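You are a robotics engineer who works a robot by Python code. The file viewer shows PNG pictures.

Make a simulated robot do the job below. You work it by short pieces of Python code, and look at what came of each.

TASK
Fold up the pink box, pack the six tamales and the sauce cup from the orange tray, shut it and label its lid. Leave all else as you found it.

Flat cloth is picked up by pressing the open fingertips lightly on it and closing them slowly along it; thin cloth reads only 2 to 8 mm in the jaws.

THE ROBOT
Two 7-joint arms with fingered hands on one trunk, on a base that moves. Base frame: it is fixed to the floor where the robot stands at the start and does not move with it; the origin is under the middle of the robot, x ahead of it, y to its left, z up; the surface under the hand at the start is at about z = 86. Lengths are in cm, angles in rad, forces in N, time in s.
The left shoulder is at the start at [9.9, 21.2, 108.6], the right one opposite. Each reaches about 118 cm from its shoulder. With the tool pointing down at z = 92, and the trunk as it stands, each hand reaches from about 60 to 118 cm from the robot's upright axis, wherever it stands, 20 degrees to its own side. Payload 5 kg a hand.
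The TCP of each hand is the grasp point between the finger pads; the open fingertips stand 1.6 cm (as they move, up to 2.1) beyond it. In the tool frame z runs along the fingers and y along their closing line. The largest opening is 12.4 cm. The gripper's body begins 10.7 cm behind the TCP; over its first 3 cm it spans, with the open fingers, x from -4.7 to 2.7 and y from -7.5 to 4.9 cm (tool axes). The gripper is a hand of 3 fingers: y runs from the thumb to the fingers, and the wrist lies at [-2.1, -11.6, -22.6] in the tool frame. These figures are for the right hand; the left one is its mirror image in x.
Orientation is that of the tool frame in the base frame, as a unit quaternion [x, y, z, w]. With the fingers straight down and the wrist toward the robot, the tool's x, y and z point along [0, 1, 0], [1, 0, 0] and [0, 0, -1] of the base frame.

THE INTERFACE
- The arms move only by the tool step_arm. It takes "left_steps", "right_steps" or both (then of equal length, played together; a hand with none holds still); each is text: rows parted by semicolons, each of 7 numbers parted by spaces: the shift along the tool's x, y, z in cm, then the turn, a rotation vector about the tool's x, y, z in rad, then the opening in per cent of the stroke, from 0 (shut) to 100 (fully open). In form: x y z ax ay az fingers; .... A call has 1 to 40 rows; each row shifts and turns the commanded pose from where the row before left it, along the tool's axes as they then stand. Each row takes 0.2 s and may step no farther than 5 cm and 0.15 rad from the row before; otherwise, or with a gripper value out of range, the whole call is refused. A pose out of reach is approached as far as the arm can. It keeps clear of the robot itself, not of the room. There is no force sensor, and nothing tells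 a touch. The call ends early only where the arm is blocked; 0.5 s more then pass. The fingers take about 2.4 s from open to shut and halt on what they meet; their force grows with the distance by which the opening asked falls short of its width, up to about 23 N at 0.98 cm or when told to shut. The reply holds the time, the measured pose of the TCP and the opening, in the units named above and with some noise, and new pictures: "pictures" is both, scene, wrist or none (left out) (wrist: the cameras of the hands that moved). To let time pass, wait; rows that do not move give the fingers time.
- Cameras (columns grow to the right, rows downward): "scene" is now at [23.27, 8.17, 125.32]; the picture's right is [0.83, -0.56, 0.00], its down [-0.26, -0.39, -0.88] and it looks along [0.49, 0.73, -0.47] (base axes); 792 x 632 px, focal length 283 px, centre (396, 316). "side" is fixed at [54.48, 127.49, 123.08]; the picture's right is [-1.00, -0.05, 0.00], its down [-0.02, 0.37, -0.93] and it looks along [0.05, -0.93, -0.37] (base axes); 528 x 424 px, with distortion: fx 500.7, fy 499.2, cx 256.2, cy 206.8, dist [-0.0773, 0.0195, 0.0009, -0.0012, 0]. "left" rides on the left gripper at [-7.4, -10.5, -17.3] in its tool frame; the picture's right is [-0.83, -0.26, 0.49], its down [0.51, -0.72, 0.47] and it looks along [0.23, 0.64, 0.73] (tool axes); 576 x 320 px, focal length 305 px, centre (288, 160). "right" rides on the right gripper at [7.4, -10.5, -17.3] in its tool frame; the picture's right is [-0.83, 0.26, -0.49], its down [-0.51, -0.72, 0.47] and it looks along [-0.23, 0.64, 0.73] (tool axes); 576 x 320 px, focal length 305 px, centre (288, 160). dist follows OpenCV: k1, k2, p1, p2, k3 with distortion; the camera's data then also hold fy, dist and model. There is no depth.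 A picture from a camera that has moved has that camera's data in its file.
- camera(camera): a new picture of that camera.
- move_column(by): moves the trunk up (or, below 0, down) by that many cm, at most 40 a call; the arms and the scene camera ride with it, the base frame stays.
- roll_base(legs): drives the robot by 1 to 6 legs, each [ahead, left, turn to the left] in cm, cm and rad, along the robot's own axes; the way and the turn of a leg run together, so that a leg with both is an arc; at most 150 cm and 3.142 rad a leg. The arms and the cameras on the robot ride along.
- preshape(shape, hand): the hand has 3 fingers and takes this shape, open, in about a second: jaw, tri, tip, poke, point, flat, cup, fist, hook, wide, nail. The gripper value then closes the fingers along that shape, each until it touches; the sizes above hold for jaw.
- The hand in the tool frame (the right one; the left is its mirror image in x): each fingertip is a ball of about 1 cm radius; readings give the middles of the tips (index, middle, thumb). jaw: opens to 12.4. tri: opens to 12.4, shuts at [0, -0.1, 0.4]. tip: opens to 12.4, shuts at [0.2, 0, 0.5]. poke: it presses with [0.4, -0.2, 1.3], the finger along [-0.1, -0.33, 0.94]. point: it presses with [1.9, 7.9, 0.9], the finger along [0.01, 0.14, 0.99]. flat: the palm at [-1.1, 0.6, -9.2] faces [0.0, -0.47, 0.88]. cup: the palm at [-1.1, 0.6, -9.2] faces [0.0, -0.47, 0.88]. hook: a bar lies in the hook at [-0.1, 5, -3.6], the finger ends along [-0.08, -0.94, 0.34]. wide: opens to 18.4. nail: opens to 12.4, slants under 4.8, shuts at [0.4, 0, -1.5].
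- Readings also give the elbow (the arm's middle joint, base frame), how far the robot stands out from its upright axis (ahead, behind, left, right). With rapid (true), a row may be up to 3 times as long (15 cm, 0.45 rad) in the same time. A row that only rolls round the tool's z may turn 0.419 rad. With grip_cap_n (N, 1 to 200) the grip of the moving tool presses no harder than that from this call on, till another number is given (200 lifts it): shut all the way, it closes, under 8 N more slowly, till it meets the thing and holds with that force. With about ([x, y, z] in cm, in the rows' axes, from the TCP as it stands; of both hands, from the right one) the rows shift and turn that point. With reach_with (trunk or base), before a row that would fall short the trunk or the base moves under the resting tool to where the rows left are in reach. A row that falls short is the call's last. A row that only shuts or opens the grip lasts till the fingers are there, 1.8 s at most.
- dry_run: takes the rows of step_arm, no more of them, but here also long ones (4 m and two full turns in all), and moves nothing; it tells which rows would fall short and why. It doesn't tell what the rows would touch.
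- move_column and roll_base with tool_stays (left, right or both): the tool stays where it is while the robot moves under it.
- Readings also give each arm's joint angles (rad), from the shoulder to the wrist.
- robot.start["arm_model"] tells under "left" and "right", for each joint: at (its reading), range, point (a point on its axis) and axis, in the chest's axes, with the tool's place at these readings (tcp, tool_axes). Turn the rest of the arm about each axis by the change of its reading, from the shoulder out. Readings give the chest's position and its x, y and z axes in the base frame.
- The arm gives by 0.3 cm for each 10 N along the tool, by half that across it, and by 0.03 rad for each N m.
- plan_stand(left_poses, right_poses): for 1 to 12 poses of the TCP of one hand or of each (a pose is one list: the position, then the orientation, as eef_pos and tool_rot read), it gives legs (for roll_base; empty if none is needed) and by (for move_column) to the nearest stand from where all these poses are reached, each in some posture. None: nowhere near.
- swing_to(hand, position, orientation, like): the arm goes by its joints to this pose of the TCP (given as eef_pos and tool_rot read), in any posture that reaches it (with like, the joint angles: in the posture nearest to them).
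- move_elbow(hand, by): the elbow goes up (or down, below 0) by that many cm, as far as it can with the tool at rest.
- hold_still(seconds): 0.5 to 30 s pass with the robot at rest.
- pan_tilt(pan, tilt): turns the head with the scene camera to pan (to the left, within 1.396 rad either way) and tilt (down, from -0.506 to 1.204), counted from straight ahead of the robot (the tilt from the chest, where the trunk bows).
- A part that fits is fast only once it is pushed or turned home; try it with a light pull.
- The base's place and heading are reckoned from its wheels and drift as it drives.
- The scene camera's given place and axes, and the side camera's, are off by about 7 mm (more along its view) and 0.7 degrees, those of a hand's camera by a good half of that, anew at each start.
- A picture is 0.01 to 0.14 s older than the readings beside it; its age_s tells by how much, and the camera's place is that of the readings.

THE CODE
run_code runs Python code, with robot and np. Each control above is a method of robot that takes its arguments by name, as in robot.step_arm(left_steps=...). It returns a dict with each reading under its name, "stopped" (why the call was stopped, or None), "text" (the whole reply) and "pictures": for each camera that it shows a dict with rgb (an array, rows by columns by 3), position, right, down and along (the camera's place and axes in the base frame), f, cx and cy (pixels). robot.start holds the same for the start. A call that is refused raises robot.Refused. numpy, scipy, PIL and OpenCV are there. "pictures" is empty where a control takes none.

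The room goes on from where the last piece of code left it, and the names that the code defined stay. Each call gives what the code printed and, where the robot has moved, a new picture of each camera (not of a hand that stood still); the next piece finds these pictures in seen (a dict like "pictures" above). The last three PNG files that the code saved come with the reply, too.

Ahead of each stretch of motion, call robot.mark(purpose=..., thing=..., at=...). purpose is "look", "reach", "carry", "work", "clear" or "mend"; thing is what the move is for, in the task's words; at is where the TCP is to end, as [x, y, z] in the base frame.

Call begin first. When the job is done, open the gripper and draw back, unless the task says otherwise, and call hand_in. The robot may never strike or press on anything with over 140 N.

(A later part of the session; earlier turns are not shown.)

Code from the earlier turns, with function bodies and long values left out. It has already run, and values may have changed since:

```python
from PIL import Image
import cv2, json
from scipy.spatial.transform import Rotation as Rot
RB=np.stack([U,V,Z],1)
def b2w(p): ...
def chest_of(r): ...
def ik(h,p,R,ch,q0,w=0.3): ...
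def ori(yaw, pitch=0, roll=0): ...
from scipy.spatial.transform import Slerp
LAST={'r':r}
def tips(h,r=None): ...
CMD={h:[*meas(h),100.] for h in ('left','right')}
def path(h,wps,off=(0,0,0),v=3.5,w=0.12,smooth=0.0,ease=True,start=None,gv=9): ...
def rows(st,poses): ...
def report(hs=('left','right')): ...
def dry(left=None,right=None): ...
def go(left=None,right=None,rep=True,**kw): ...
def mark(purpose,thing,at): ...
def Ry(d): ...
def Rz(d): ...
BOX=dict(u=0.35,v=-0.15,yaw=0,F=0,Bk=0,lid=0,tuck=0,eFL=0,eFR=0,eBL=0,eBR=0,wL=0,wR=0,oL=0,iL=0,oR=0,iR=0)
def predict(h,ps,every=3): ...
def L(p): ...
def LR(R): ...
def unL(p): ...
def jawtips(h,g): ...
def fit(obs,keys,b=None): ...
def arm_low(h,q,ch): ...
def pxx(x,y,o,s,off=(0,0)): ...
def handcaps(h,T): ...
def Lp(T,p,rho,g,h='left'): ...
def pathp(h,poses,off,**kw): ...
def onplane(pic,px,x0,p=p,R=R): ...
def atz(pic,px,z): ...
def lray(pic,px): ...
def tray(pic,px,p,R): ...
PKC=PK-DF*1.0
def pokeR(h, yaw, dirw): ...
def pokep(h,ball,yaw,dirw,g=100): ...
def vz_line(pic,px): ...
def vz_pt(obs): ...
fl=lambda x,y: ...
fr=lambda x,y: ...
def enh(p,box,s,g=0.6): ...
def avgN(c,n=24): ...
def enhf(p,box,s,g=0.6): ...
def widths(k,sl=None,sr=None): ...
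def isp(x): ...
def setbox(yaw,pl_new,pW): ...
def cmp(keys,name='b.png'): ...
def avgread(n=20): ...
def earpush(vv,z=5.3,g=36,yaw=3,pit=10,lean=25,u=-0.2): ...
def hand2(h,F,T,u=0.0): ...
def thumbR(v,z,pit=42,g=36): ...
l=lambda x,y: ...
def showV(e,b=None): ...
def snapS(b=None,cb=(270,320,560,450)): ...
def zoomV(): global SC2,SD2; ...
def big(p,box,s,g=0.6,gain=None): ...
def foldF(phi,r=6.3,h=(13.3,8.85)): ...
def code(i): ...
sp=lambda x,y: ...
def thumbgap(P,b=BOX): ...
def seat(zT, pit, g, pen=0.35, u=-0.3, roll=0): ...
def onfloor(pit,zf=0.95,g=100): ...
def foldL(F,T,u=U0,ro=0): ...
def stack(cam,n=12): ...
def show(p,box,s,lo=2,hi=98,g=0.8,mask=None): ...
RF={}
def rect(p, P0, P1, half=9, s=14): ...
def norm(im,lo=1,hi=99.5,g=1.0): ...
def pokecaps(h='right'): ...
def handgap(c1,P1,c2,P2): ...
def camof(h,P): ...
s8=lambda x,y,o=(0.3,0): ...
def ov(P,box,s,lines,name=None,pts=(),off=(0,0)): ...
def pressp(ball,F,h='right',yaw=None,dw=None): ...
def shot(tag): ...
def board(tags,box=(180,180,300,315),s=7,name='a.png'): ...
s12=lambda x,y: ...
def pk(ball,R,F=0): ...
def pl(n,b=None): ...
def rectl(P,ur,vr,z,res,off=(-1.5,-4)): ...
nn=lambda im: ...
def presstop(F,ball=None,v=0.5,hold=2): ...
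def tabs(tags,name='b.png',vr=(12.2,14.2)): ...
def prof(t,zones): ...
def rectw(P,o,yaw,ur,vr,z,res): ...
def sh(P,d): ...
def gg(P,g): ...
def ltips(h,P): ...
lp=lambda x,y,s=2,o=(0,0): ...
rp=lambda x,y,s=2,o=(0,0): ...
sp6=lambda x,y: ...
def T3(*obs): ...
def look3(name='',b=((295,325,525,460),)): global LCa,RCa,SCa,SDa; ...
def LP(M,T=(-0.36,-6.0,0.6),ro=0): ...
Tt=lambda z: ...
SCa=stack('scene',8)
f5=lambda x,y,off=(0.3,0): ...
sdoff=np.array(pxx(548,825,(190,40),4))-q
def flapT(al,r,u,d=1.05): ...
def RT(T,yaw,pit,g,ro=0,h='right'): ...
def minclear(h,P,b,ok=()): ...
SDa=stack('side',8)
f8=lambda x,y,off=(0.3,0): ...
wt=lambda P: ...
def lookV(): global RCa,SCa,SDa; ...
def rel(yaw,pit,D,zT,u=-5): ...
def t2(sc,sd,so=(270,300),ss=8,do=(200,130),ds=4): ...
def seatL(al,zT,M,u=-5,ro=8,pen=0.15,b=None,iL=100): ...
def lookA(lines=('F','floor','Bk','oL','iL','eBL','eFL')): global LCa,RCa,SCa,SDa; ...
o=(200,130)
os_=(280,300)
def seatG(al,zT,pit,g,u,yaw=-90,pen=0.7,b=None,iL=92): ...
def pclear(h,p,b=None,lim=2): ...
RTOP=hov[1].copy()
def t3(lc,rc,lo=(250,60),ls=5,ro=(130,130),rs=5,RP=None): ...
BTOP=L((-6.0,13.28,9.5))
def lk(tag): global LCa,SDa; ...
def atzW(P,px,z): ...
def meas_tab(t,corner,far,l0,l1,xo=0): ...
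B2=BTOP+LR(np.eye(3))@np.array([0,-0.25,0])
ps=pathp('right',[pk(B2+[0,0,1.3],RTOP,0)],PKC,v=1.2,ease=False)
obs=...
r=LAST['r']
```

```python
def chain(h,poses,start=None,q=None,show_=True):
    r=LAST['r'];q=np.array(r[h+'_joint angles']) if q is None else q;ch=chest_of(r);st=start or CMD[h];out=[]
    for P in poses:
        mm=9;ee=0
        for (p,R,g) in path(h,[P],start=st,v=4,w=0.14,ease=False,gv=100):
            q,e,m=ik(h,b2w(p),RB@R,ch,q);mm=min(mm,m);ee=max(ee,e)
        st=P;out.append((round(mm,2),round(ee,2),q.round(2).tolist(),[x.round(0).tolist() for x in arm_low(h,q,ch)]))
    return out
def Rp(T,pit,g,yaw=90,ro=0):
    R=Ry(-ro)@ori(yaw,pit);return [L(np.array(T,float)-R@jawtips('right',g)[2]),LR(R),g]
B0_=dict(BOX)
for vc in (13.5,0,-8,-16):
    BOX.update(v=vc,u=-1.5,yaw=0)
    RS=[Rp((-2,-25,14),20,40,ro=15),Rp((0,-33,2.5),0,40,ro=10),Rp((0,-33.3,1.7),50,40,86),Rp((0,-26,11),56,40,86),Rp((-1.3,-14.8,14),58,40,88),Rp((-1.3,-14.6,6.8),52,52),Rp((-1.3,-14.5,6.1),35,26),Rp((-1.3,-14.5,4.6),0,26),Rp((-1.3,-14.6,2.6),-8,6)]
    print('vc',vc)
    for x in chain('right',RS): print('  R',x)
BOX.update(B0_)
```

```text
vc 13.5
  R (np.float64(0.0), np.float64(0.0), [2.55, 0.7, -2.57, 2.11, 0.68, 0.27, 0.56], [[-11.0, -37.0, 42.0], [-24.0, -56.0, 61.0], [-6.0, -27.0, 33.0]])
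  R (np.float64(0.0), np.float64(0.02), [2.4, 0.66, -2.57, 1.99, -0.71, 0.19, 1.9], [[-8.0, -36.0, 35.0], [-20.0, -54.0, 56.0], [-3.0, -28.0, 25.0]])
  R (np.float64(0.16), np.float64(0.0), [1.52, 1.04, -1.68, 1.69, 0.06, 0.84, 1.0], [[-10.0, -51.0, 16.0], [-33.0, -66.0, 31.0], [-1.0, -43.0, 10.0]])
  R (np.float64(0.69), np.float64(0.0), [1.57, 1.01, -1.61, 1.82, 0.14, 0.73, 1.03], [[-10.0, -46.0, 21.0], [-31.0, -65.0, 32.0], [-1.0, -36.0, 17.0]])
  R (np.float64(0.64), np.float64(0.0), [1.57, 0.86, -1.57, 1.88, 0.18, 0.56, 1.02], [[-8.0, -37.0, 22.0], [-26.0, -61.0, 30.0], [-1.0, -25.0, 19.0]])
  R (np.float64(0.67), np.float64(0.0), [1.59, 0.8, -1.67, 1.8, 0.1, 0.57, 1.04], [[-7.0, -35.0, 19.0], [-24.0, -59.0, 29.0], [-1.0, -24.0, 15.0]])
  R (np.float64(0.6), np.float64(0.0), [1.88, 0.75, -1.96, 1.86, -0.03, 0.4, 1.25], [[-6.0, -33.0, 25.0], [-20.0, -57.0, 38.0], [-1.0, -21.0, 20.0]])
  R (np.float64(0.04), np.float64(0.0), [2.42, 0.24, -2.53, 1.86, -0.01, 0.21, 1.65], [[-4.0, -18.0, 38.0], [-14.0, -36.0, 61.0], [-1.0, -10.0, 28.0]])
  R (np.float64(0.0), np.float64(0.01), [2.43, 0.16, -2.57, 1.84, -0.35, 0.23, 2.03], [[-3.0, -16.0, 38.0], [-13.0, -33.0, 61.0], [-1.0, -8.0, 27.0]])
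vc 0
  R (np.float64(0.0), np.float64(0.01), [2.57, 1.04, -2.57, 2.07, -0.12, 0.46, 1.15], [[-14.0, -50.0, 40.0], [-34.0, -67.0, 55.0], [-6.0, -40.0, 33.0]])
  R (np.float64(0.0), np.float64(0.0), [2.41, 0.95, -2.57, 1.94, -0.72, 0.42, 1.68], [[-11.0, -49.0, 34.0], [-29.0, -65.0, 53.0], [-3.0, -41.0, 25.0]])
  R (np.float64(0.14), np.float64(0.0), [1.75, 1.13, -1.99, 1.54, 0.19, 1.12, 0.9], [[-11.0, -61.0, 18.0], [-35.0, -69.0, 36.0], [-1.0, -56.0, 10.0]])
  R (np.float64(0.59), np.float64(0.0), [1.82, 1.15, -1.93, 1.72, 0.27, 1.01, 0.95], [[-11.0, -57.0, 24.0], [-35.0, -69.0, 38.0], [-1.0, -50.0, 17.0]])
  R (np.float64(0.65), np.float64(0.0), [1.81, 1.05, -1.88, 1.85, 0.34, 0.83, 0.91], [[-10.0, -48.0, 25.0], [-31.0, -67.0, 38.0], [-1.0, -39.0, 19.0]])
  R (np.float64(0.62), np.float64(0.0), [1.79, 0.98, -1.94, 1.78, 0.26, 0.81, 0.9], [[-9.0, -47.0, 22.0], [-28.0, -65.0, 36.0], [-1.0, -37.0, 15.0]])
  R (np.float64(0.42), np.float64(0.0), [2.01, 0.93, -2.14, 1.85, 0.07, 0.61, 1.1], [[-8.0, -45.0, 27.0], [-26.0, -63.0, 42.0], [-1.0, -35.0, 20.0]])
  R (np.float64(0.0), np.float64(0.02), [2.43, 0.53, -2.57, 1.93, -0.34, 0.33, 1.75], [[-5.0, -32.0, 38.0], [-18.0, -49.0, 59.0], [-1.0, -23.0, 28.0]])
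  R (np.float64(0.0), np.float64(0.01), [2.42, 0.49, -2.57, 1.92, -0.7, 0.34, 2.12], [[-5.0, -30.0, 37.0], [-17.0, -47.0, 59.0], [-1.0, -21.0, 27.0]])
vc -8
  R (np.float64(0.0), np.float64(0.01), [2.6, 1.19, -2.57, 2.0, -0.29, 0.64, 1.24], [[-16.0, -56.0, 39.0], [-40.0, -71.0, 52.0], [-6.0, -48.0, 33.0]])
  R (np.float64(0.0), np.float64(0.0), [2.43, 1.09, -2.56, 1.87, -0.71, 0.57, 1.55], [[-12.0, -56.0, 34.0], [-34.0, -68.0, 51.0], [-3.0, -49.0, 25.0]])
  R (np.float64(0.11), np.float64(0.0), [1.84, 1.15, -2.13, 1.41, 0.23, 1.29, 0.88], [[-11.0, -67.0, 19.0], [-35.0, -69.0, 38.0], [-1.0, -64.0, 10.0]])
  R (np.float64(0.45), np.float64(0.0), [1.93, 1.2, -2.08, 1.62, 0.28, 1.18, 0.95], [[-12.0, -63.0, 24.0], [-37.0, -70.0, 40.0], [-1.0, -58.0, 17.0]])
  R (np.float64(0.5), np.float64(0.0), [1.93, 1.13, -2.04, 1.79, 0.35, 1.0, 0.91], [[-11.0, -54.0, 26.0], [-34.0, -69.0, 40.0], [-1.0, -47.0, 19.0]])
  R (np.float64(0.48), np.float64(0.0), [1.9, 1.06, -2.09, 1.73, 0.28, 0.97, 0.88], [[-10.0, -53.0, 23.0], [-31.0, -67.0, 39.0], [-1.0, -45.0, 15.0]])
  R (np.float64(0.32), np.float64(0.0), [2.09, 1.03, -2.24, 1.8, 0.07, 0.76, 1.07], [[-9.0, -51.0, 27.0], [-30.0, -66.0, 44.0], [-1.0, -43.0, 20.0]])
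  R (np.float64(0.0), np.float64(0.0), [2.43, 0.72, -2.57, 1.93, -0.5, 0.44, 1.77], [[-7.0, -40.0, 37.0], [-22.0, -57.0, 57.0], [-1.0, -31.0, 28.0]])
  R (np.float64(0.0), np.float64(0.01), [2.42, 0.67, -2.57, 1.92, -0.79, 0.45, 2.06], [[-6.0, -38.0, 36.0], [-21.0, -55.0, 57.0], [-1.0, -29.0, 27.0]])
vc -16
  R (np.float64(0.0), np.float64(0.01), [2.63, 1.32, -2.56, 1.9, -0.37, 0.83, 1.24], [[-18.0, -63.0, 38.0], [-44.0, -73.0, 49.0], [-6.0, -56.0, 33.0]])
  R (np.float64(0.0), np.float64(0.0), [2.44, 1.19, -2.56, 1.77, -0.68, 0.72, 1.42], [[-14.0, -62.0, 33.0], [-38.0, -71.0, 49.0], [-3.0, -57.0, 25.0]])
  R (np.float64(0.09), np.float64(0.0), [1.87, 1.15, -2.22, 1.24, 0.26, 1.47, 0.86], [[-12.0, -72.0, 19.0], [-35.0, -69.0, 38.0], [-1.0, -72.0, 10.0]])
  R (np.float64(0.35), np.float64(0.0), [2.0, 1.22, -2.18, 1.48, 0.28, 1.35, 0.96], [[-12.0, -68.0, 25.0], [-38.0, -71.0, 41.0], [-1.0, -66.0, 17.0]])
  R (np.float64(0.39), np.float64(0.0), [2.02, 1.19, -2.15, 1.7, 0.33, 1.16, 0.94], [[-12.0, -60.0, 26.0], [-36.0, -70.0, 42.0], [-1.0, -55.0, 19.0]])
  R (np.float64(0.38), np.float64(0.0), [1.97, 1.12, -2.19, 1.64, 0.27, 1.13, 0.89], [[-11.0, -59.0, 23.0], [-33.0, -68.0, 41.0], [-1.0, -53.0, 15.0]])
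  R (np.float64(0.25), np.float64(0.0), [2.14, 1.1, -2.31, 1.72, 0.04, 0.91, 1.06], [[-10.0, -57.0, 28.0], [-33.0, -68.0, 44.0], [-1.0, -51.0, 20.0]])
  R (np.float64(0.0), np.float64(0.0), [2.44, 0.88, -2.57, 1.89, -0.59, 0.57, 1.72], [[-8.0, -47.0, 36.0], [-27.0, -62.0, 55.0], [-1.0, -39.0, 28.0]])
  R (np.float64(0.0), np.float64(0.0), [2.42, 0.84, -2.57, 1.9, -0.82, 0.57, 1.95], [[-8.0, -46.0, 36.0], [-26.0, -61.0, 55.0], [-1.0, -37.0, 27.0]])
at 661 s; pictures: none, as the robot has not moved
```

```python
for vc in (0,-8,-16):
    BOX.update(v=vc,u=-1.5,yaw=0)
    RS=[Rp((0,-33,2.5),0,40,ro=10),Rp((0,-33.3,1.7),50,40,86),Rp((0,-26,11),56,40,86),Rp((-1.3,-14.8,14),58,40,88),Rp((-1.3,-14.6,6.8),52,52),Rp((-1.3,-14.5,6.1),35,26),Rp((-1.3,-14.5,4.6),0,26),Rp((-1.3,-14.6,2.6),-8,6)]
    print('vc',vc)
    q0,e,m=ik('right',b2w(RS[0][0]),RB@RS[0][1],chest_of(LAST['r']),np.array([1.3,1.2,-1.2,1.8,-1.2,1.3,2.0]))
    for x in chain('right',RS,start=RS[0],q=q0): print('  R',float(x[0]),float(x[1]),x[2],x[3])
    for ro in (0,12,24):
        LS=[sh(CMD['left'],(0,vc-13.5,0)),Lp((-1.3,12,16),0,ro,60),LP((1.2,-18,3.5),(-0.36,-3.8,4.5),ro),LP((1.2,-14.5,3.5),(-0.36,-0.3,1.2),ro),Lp((-0.36,-0.3,1.3),33,ro,3),Lp((-3,-0.3,12),10,ro,3),pokep('left',(-6,-13.2,9.5),-102,(0.5,0,-1))]
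        print('  L ro',ro,[(float(x[0]),float(x[1]),x[3][1][2]) for x in chain('left',LS)])
BOX.update(B0_)
```

```text
vc 0
  R 0.57 0.0 [1.31, 1.13, -1.15, 1.94, -1.45, 0.97, 2.12] [[-14.0, -51.0, 26.0], [-38.0, -69.0, 30.0], [-3.0, -41.0, 25.0]]
  R 0.62 0.0 [0.9, 1.05, -0.79, 1.54, -0.42, 1.17, 1.36] [[-14.0, -61.0, 13.0], [-42.0, -67.0, 21.0], [-1.0, -56.0, 10.0]]
  R 0.8 0.0 [0.94, 1.05, -0.75, 1.72, -0.36, 1.03, 1.46] [[-13.0, -56.0, 18.0], [-41.0, -67.0, 22.0], [-1.0, -50.0, 17.0]]
  R 0.67 0.0 [1.01, 0.94, -0.82, 1.85, -0.43, 0.85, 1.55] [[-12.0, -47.0, 19.0], [-38.0, -64.0, 19.0], [-1.0, -39.0, 19.0]]
  R 0.7 0.0 [1.03, 0.91, -0.91, 1.78, -0.53, 0.88, 1.54] [[-11.0, -46.0, 16.0], [-37.0, -63.0, 19.0], [-1.0, -37.0, 15.0]]
  R 0.67 0.0 [1.22, 0.96, -1.09, 1.85, -0.83, 0.81, 1.82] [[-10.0, -45.0, 20.0], [-34.0, -64.0, 23.0], [-1.0, -35.0, 20.0]]
  R 0.48 0.0 [1.58, 0.85, -1.41, 1.93, -1.5, 0.98, 2.52] [[-7.0, -36.0, 28.0], [-25.0, -60.0, 30.0], [-1.0, -23.0, 28.0]]
  R 0.41 0.0 [1.61, 0.81, -1.47, 1.92, -1.6, 1.06, 2.6] [[-7.0, -34.0, 28.0], [-24.0, -59.0, 31.0], [-1.0, -21.0, 27.0]]
  L ro 0 [(0.6, 0.0, 23.0), (0.53, 0.0, 25.0), (0.53, 0.0, 18.0), (0.65, 0.0, 16.0), (0.67, 0.0, 11.0), (0.5, 0.0, 19.0), (0.41, 0.0, 14.0)]
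  L ro 12 [(0.6, 0.0, 23.0), (0.4, 0.0, 26.0), (0.41, 0.0, 17.0), (0.53, 0.0, 15.0), (0.54, 0.0, 12.0), (0.39, 0.0, 19.0), (0.39, 0.0, 14.0)]
  L ro 24 [(0.6, 0.0, 23.0), (0.28, 0.0, 25.0), (0.29, 0.0, 15.0), (0.42, 0.0, 15.0), (0.44, 0.0, 12.0), (0.28, 0.0, 18.0), (0.31, 0.0, 14.0)]
vc -8
  R 0.64 0.0 [1.29, 1.23, -1.13, 1.87, -1.31, 0.99, 1.92] [[-15.0, -57.0, 27.0], [-41.0, -71.0, 32.0], [-3.0, -49.0, 25.0]]
  R 0.7 0.0 [0.96, 1.12, -0.87, 1.41, -0.32, 1.31, 1.28] [[-14.0, -67.0, 14.0], [-43.0, -69.0, 24.0], [-1.0, -64.0, 10.0]]
  R 0.75 0.0 [0.99, 1.15, -0.83, 1.62, -0.23, 1.17, 1.36] [[-14.0, -62.0, 20.0], [-43.0, -69.0, 26.0], [-1.0, -58.0, 17.0]]
  R 0.73 0.0 [1.03, 1.07, -0.86, 1.79, -0.27, 0.98, 1.43] [[-13.0, -54.0, 20.0], [-40.0, -67.0, 24.0], [-1.0, -47.0, 19.0]]
  R 0.76 0.0 [1.05, 1.03, -0.94, 1.73, -0.39, 1.0, 1.43] [[-12.0, -53.0, 17.0], [-39.0, -66.0, 22.0], [-1.0, -45.0, 15.0]]
  R 0.71 0.0 [1.21, 1.07, -1.08, 1.8, -0.69, 0.91, 1.67] [[-12.0, -51.0, 21.0], [-37.0, -67.0, 26.0], [-1.0, -43.0, 20.0]]
  R 0.59 0.0 [1.54, 0.98, -1.36, 1.93, -1.41, 1.02, 2.36] [[-9.0, -43.0, 28.0], [-30.0, -65.0, 31.0], [-1.0, -31.0, 28.0]]
  R 0.56 0.0 [1.57, 0.95, -1.42, 1.92, -1.53, 1.08, 2.45] [[-9.0, -41.0, 28.0], [-28.0, -64.0, 31.0], [-1.0, -29.0, 27.0]]
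  L ro 0 [(0.6, 0.0, 21.0), (0.53, 0.0, 24.0), (0.55, 0.0, 18.0), (0.7, 0.0, 14.0), (0.69, 0.0, 9.0), (0.52, 0.0, 18.0), (0.47, 0.0, 13.0)]
  L ro 12 [(0.6, 0.0, 21.0), (0.4, 0.0, 23.0), (0.42, 0.0, 17.0), (0.58, 0.0, 14.0), (0.58, 0.0, 10.0), (0.41, 0.0, 17.0), (0.42, 0.0, 13.0)]
  L ro 24 [(0.6, 0.0, 21.0), (0.29, 0.0, 23.0), (0.31, 0.0, 15.0), (0.47, 0.0, 13.0), (0.48, 0.0, 11.0), (0.31, 0.0, 16.0), (0.34, 0.0, 13.0)]
vc -16
  R 0.74 0.0 [1.27, 1.31, -1.11, 1.77, -1.18, 1.03, 1.73] [[-16.0, -63.0, 28.0], [-44.0, -72.0, 34.0], [-3.0, -57.0, 25.0]]
  R 0.53 0.0 [1.03, 1.15, -0.94, 1.24, -0.27, 1.47, 1.23] [[-14.0, -72.0, 15.0], [-42.0, -69.0, 26.0], [-1.0, -72.0, 10.0]]
  R 0.58 0.0 [1.04, 1.21, -0.89, 1.48, -0.16, 1.33, 1.31] [[-14.0, -68.0, 20.0], [-44.0, -70.0, 28.0], [-1.0, -66.0, 17.0]]
  R 0.75 0.0 [1.05, 1.17, -0.9, 1.7, -0.17, 1.13, 1.36] [[-14.0, -60.0, 21.0], [-42.0, -70.0, 27.0], [-1.0, -55.0, 19.0]]
  R 0.84 0.0 [1.06, 1.12, -0.96, 1.64, -0.3, 1.14, 1.35] [[-13.0, -59.0, 18.0], [-41.0, -69.0, 26.0], [-1.0, -53.0, 15.0]]
  R 0.79 0.0 [1.19, 1.16, -1.06, 1.72, -0.59, 1.03, 1.56] [[-13.0, -58.0, 22.0], [-40.0, -69.0, 28.0], [-1.0, -51.0, 20.0]]
  R 0.62 0.0 [1.48, 1.09, -1.29, 1.89, -1.31, 1.07, 2.19] [[-11.0, -49.0, 29.0], [-34.0, -68.0, 32.0], [-1.0, -39.0, 28.0]]
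  R 0.61 0.0 [1.51, 1.07, -1.34, 1.9, -1.46, 1.12, 2.28] [[-10.0, -48.0, 28.0], [-33.0, -67.0, 32.0], [-1.0, -37.0, 27.0]]
  L ro 0 [(0.59, 0.0, 19.0), (0.57, 0.0, 22.0), (0.6, 0.0, 18.0), (0.7, 0.0, 14.0), (0.75, 0.0, 8.0), (0.58, 0.0, 16.0), (0.56, 0.0, 13.0)]
  L ro 12 [(0.59, 0.0, 19.0), (0.44, 0.0, 22.0), (0.47, 0.0, 17.0), (0.65, 0.0, 13.0), (0.64, 0.0, 9.0), (0.47, 0.0, 16.0), (0.48, 0.0, 13.0)]
  L ro 24 [(0.59, 0.0, 19.0), (0.32, 0.0, 21.0), (0.36, 0.0, 15.0), (0.56, 0.0, 12.0), (0.55, 0.01, 11.0), (0.37, 0.0, 15.0), (0.41, 0.0, 13.0)]
at 661 s; pictures: none, as the robot has not moved
```

```python
p,R,g=CMD['left']
Pg=sh([p,R,7],(0,-0.3,0.9))
ps1=path('left',[Pg],v=0.4,gv=4)
yawL=np.degrees(np.arctan2(R[1,0],R[0,0]));print('hand yaw',yawL)
# box pose once aligned with the hand
pw=Pg[0].copy();bl=dict(BOX,yaw=yawL);c0=pw-Rz(yawL)@np.array([unL(pw)[0],13.42,0]);bl.update(u=c0[0],v=c0[1]);print(bl['u'],bl['v'])
b1=dict(bl,u=-1.5,v=-6,yaw=0)
Pe=[np.array([b1['u'],b1['v'],pw[2]])+np.array([unL(pw)[0],13.42,0]),Rz(-yawL)@R,7]
ps2=path('left',[Pe],v=2.0,start=Pg)
c=CMD['right']
psR=path('right',[[c[0]+[-2.0,-1.5,4.0],c[1],100],[np.array([-9,2,18.]),c[1],100],[np.array([-6,-34,15.]),c[1],100]],v=3.4,smooth=1.2)
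psL=ps1+ps2;print(len(psL),len(psR))
LL=psL+[psL[-1]]*20;RR=psR+[psR[-1]]*20
print([handgap(pokecaps(),RR[i],handcaps('left',jawtips('left',8)),LL[i])[0] for i in range(0,18)])
dry(left=psL,right=psR);predict('right',psR,5);predict('left',psL,5)
```

```text
hand yaw -1.3978474249697221
-1.603410749009383 13.142050222332728
17 21
[1.54, 2.02, 2.57, 3.8, 5.94, 7.93, 9.56, 10.83, 12.06, 13.23, 14.37, 15.5, 16.42, 17.41, 18.47, 20.08, 22.38, 25.39]
left 17 left hand would fall short: row 14, 15, 16, 17 (row 14: the arm would meet the other arm; short by 0.8 cm and 0.0 rad; the last pose is in reach with the trunk moved by -30.0 cm; with reach_with the robot looks for a place from which the rows are in reach)
left fingertips at the last pose, as now bent (base frame): [[44.1, 51.9, 88.8], [46.5, 52.7, 88.9], [43.5, 56.3, 89.6]]
right 21 every row is in reach
right fingertips at the last pose, as now bent (base frame): [[54.3, 13.5, 100.5], [54.9, 11.8, 106.5], [53.3, 11.0, 105.2]]
0 [-7.3 26.2 12.1] [ 2.23  0.11 -2.11  1.85  0.8  -0.14  0.54] e 0.00 m 0.45 bulb,elb,wr [-8. -3. 38.] [-10. -29.  54.] [-9.  9. 31.]
5 [-9.  13.1 16.7] [ 2.39  0.36 -2.21  2.09  0.79 -0.07  0.52] e 0.00 m 0.36 bulb,elb,wr [-10. -16.  43.] [-14. -41.  60.] [-10.  -4.  35.]
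10 [-8.5 -3.7 17.5] [ 2.63  0.58 -2.54  2.21  0.7   0.19  0.48] e 0.00 m 0.02 bulb,elb,wr [-13. -31.  46.] [-23. -51.  66.] [-10. -21.  36.]
15 [ -7.1 -20.4  16.1] [ 2.62  1.02 -2.57  2.15 -0.33  0.47  1.22] e 0.00 m 0.00 bulb,elb,wr [-16. -47.  42.] [-34. -67.  57.] [ -8. -38.  35.]
20 [ -6. -34.  15.] [ 2.64  1.28 -2.57  1.99 -0.49  0.79  1.2 ] e 0.00 m 0.00 bulb,elb,wr [-18. -59.  39.] [-43. -72.  50.] [ -7. -51.  34.]
0 [-2.6 26.9  2.7] [ 1.16  1.11 -0.89  1.83  1.66 -1.32 -1.04] e 0.00 m 0.68 bulb,elb,wr [-12.  43.  26.] [-39.  57.  27.] [-0. 35. 27.]
5 [-2.6 25.9  3.5] [ 1.17  1.1  -0.89  1.85  1.66 -1.33 -1.02] e 0.00 m 0.67 bulb,elb,wr [-12.  42.  27.] [-38.  57.  27.] [-0. 34. 28.]
10 [-2.7 17.   3.5] [ 1.21  0.98 -0.93  1.91  1.55 -1.33 -0.83] e 0.00 m 0.60 bulb,elb,wr [-10.  35.  26.] [-34.  54.  24.] [-0. 25. 28.]
15 [-2.8  8.1  3.5] [ 1.25  0.84 -0.98  1.94  1.45 -1.34 -0.66] e 0.00 m 0.58 bulb,elb,wr [-9. 27. 25.] [-30.  49.  22.] [-1. 16. 28.]
16 [-2.8  7.4  3.5] [ 1.25  0.83 -0.99  1.94  1.44 -1.34 -0.65] e 0.00 m 0.58 bulb,elb,wr [-9. 27. 25.] [-29.  49.  22.] [-1. 16. 28.]
at 661 s; pictures: scene, side
```

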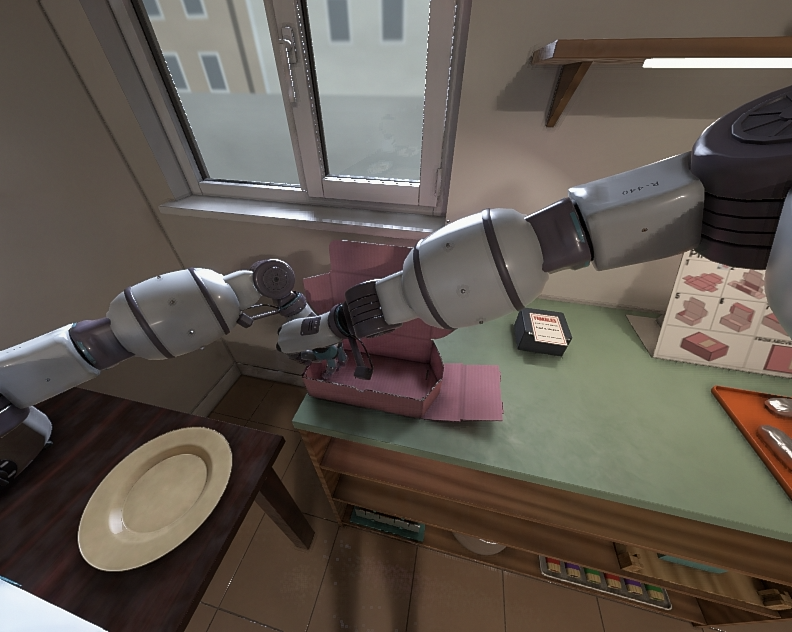

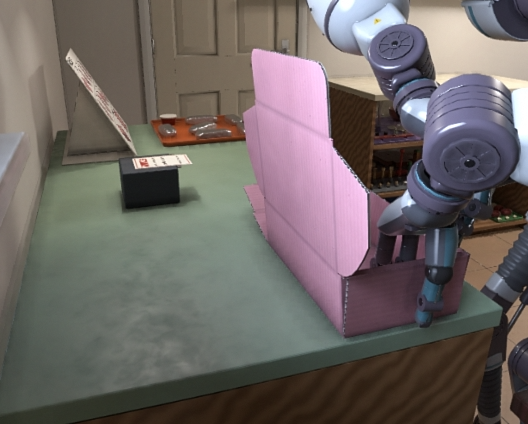

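```python
Bnow=dict(BOX);BOX.update(b1)
Rend=Rp((0,-30.5,11),40,40,88,0)
BOX.update(Bnow)
Rm=Slerp([0,1],Rot.from_matrix([c[1],Rend[1]]))
psR=path('right',[[c[0]+[-2.0,-1.5,4.0],c[1],100],[np.array([-8.5,3,17.]),Rm(0.45).as_matrix(),100],[np.array([-5,-16,16.]),Rm(0.9).as_matrix(),100],[Rend[0],Rend[1],100]],v=3.4,smooth=1.2)
RR=psR+[psR[-1]]*20
print(len(psR),[handgap(pokecaps(),RR[i],handcaps('left',jawtips('left',8)),LL[i])[0] for i in range(0,18)])
predict('right',psR,5)
t=robot.dry_run(right_steps=rows(CMD['right'],psR))['text'];print(t)
if 'every row is in reach' in t:
    mark('carry','pink box',Pe[0])
    go(left=psL,right=psR,grip_cap_n=200)
    BOX.update(b1)
    SCa=stack('scene',8);SDa=stack('side',6)
    ov(SCa,(380,330,620,480),5,[pl(n) for n in ('F','floor','Bk','oL','eBR','eFR','oR','iR')],name='c.png',off=(0.3,0));
```

```text
22 [1.51, 1.99, 2.42, 3.43, 5.33, 7.09, 8.51, 9.56, 10.59, 11.57, 12.51, 13.47, 14.48, 15.54, 16.62, 18.29, 20.64, 23.68]
0 [-7.3 26.2 12. ] [ 2.23  0.11 -2.11  1.85  0.8  -0.14  0.54] e 0.00 m 0.45 bulb,elb,wr [-8. -3. 38.] [-10. -29.  54.] [-9.  9. 31.]
5 [-8.7 13.7 16.2] [ 2.29  0.42 -2.15  2.07  0.79 -0.03  0.53] e 0.00 m 0.42 bulb,elb,wr [ -9. -17.  40.] [-14. -43.  55.] [-9. -5. 33.]
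10 [-7.5 -2.3 16.7] [ 2.42  0.7  -2.43  2.11  0.7   0.35  0.58] e 0.00 m 0.13 bulb,elb,wr [-10. -34.  39.] [-22. -56.  57.] [ -7. -24.  31.]
15 [ -4.6 -18.1  15.7] [ 2.43  0.96 -2.57  1.94  0.41  0.74  0.84] e 0.00 m 0.00 bulb,elb,wr [-11. -49.  35.] [-30. -65.  53.] [ -3. -41.  26.]
20 [ -1.6 -32.9  13.7] [ 2.38  1.1  -2.57  1.68  0.24  1.05  0.97] e 0.00 m 0.00 bulb,elb,wr [-11. -61.  32.] [-34. -68.  49.] [ -0. -56.  24.]
21 [ -1.4 -34.   13.6] [ 2.37  1.1  -2.57  1.66  0.23  1.08  0.97] e 0.00 m 0.00 bulb,elb,wr [-10. -62.  32.] [-34. -69.  49.] [ -0. -57.  23.]
every row is in reach
right fingertips at the last pose, as now bent (base frame): [[58.5, 15.1, 99.3], [61.4, 11.6, 103.6], [59.3, 11.4, 103.2]]
left tcp [-2.59  7.35  3.87] err [ 0.25 -0.07  0.33] rot err [-0.04  0.13 -0.19] w 0.79 elbow [-29.  49.  22.] q [ 1.27  0.83 -1.    1.93  1.45 -1.33 -0.65]
   tips [[-3.53, 6.06, 3.15], [-0.99, 6.01, 3.21], [-2.55, 8.96, 3.7]]
right tcp [ -1.33 -34.24  13.41] err [ 0.08 -0.21 -0.18] rot err [-0.16  0.04 -0.13] w 0.01 elbow [-38. -71.  42.] q [ 2.05  1.22 -2.1   1.66 -0.03  1.06  1.18]
   tips [[-1.82, -33.87, 13.08], [-0.22, -38.23, 17.51], [-2.27, -37.78, 16.96]]
at 667 s; pictures: scene, right, left, side, c.png
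```

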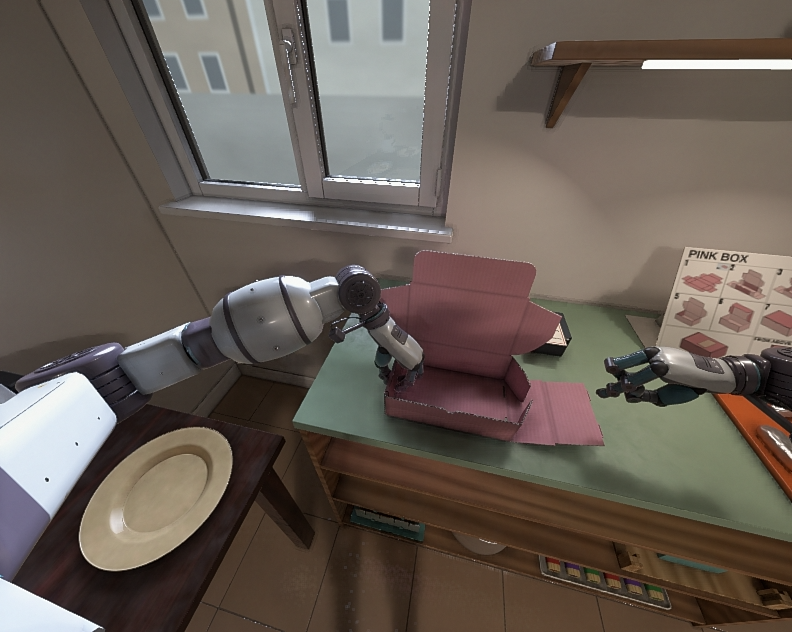

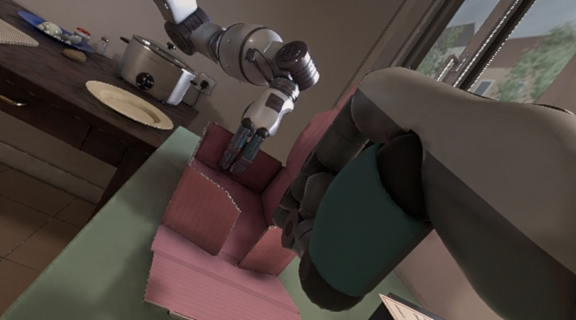

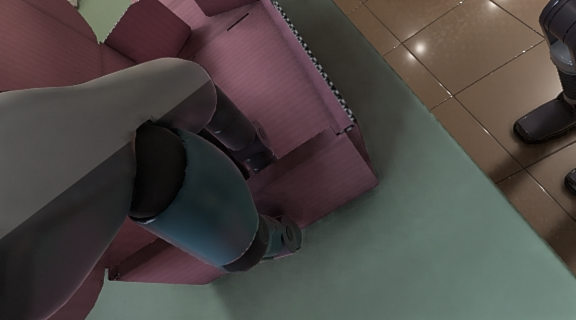

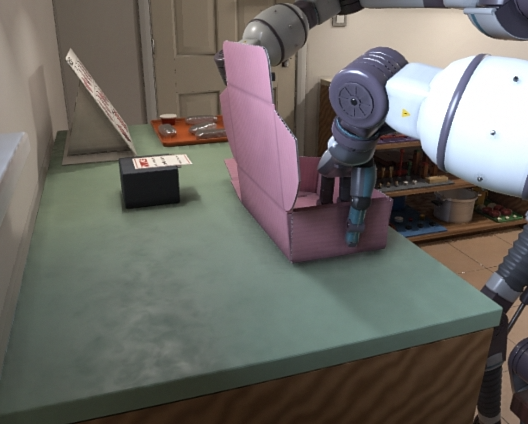

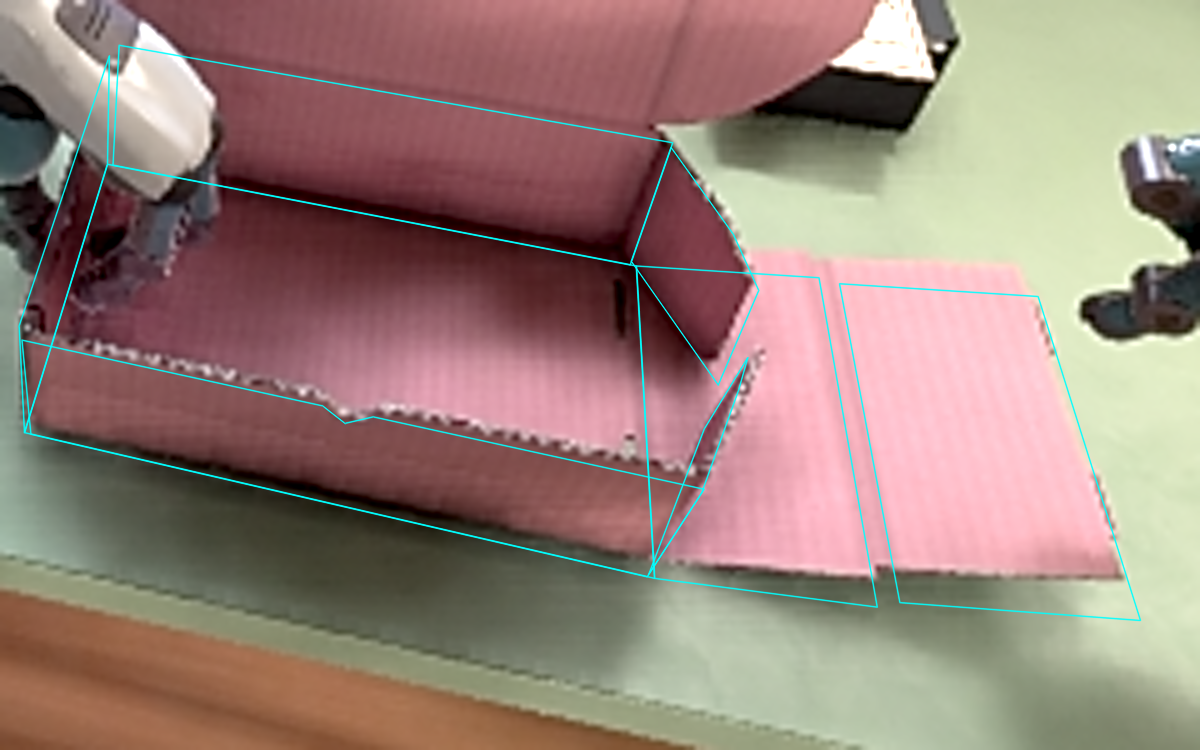

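```python
S=stack('scene',12);SD=stack('side',12);PR=stack('right',8);PL=stack('left',8)
Image.fromarray(cv2.resize(S['rgb'].clip(0,255).astype(np.uint8),None,fx=1.6,fy=1.6,interpolation=cv2.INTER_CUBIC)).save('a.png')
Image.fromarray(cv2.resize(SD['rgb'].clip(0,255).astype(np.uint8),None,fx=2,fy=2,interpolation=cv2.INTER_CUBIC)).save('b.png')
Image.fromarray(np.vstack([cv2.resize(p['rgb'].clip(0,255).astype(np.uint8),None,fx=2,fy=2,interpolation=cv2.INTER_CUBIC) for p in (PL,PR)])).save('c.png')
report()
```

```text
left tcp [-2.59  7.35  3.87] err [ 0.25 -0.07  0.33] rot err [-0.04  0.13 -0.19] w 0.79 elbow [-29.  49.  22.] q [ 1.27  0.83 -1.    1.93  1.45 -1.33 -0.65]
   tips [[-3.53, 6.06, 3.15], [-0.99, 6.01, 3.21], [-2.55, 8.96, 3.7]]
right tcp [ -1.33 -34.24  13.41] err [ 0.08 -0.21 -0.18] rot err [-0.16  0.04 -0.13] w 0.01 elbow [-38. -71.  42.] q [ 2.05  1.22 -2.1   1.66 -0.03  1.06  1.18]
   tips [[-1.82, -33.87, 13.08], [-0.22, -38.23, 17.51], [-2.27, -37.78, 16.96]]
at 667 s; pictures: a.png, b.png, c.png
```

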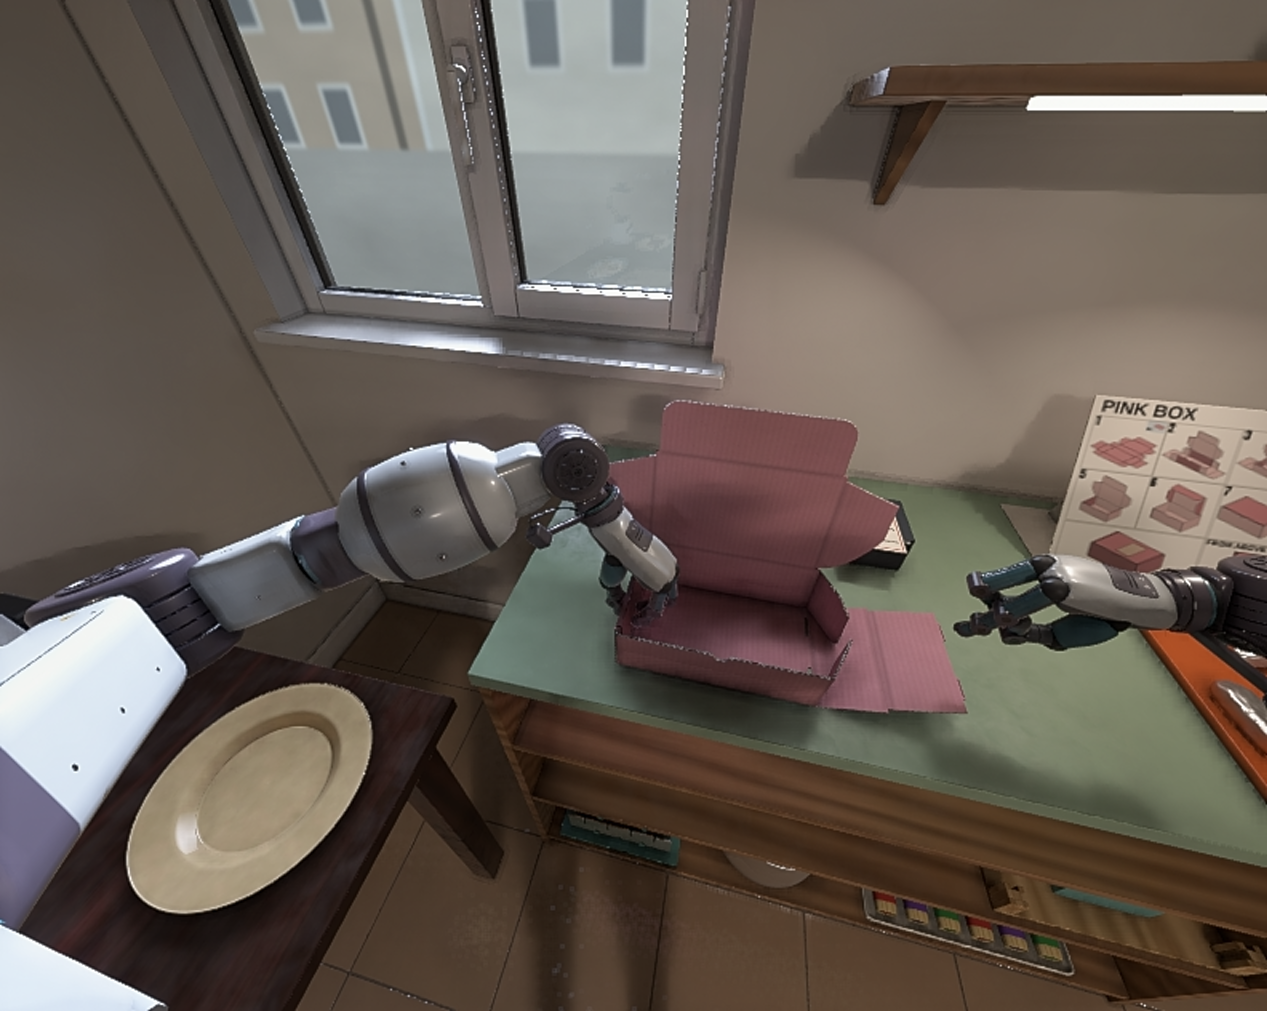

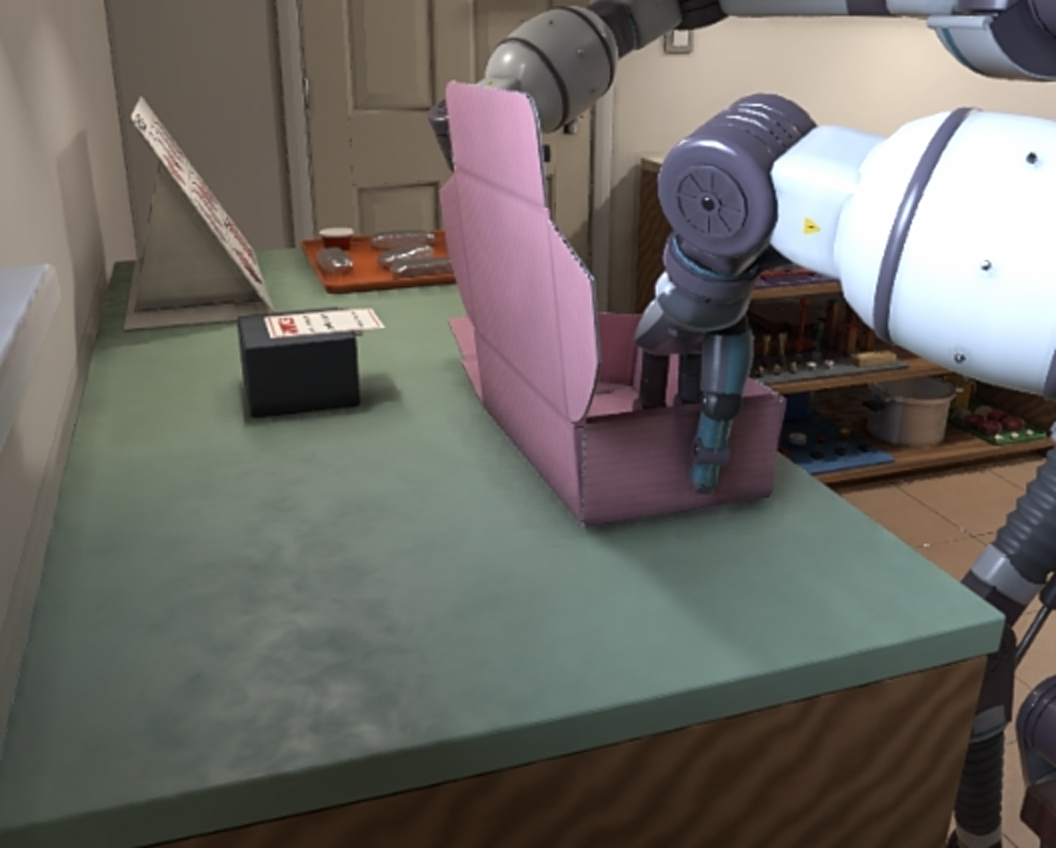

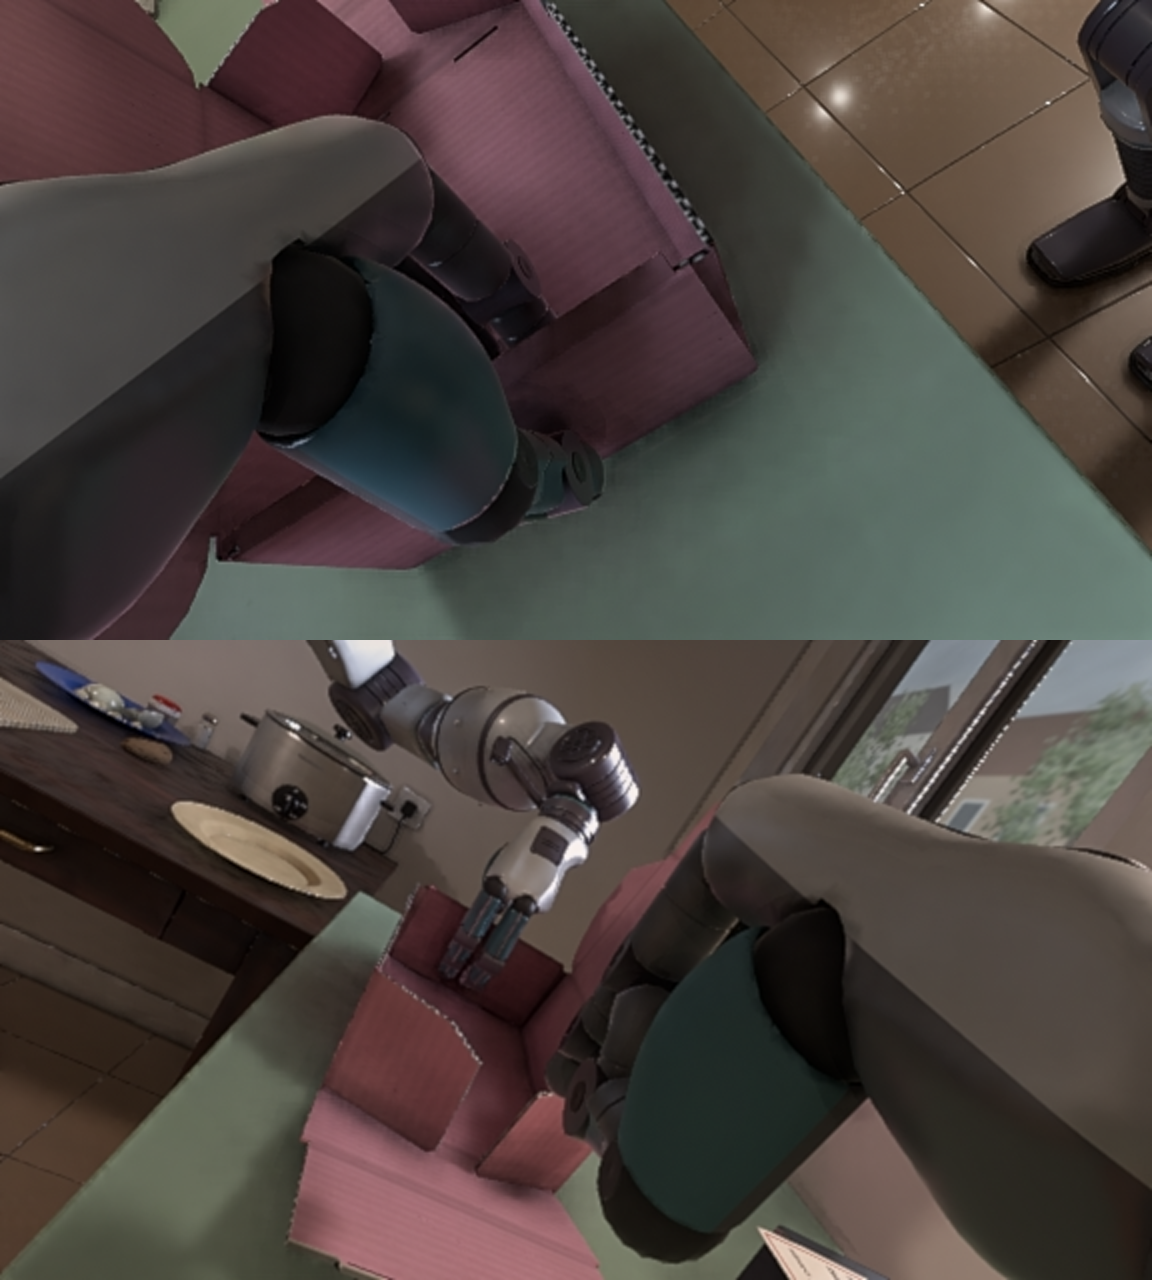

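```python
ALL=['floor','F','Bk','lid','tuck','eBR','eFR','oR','iR','oL','wR','wL']
Image.fromarray(show(S,(370,230,630,460),5,hi=97)).save('a.png')
ov(S,(370,230,630,460),5,[pl(n) for n in ALL],'b.png',off=(0.3,0))
Image.fromarray(show(PR,(120,100,340,320),5,hi=97)).save('c.png')
```

```text
at 667 s; pictures: a.png, b.png, c.png
```

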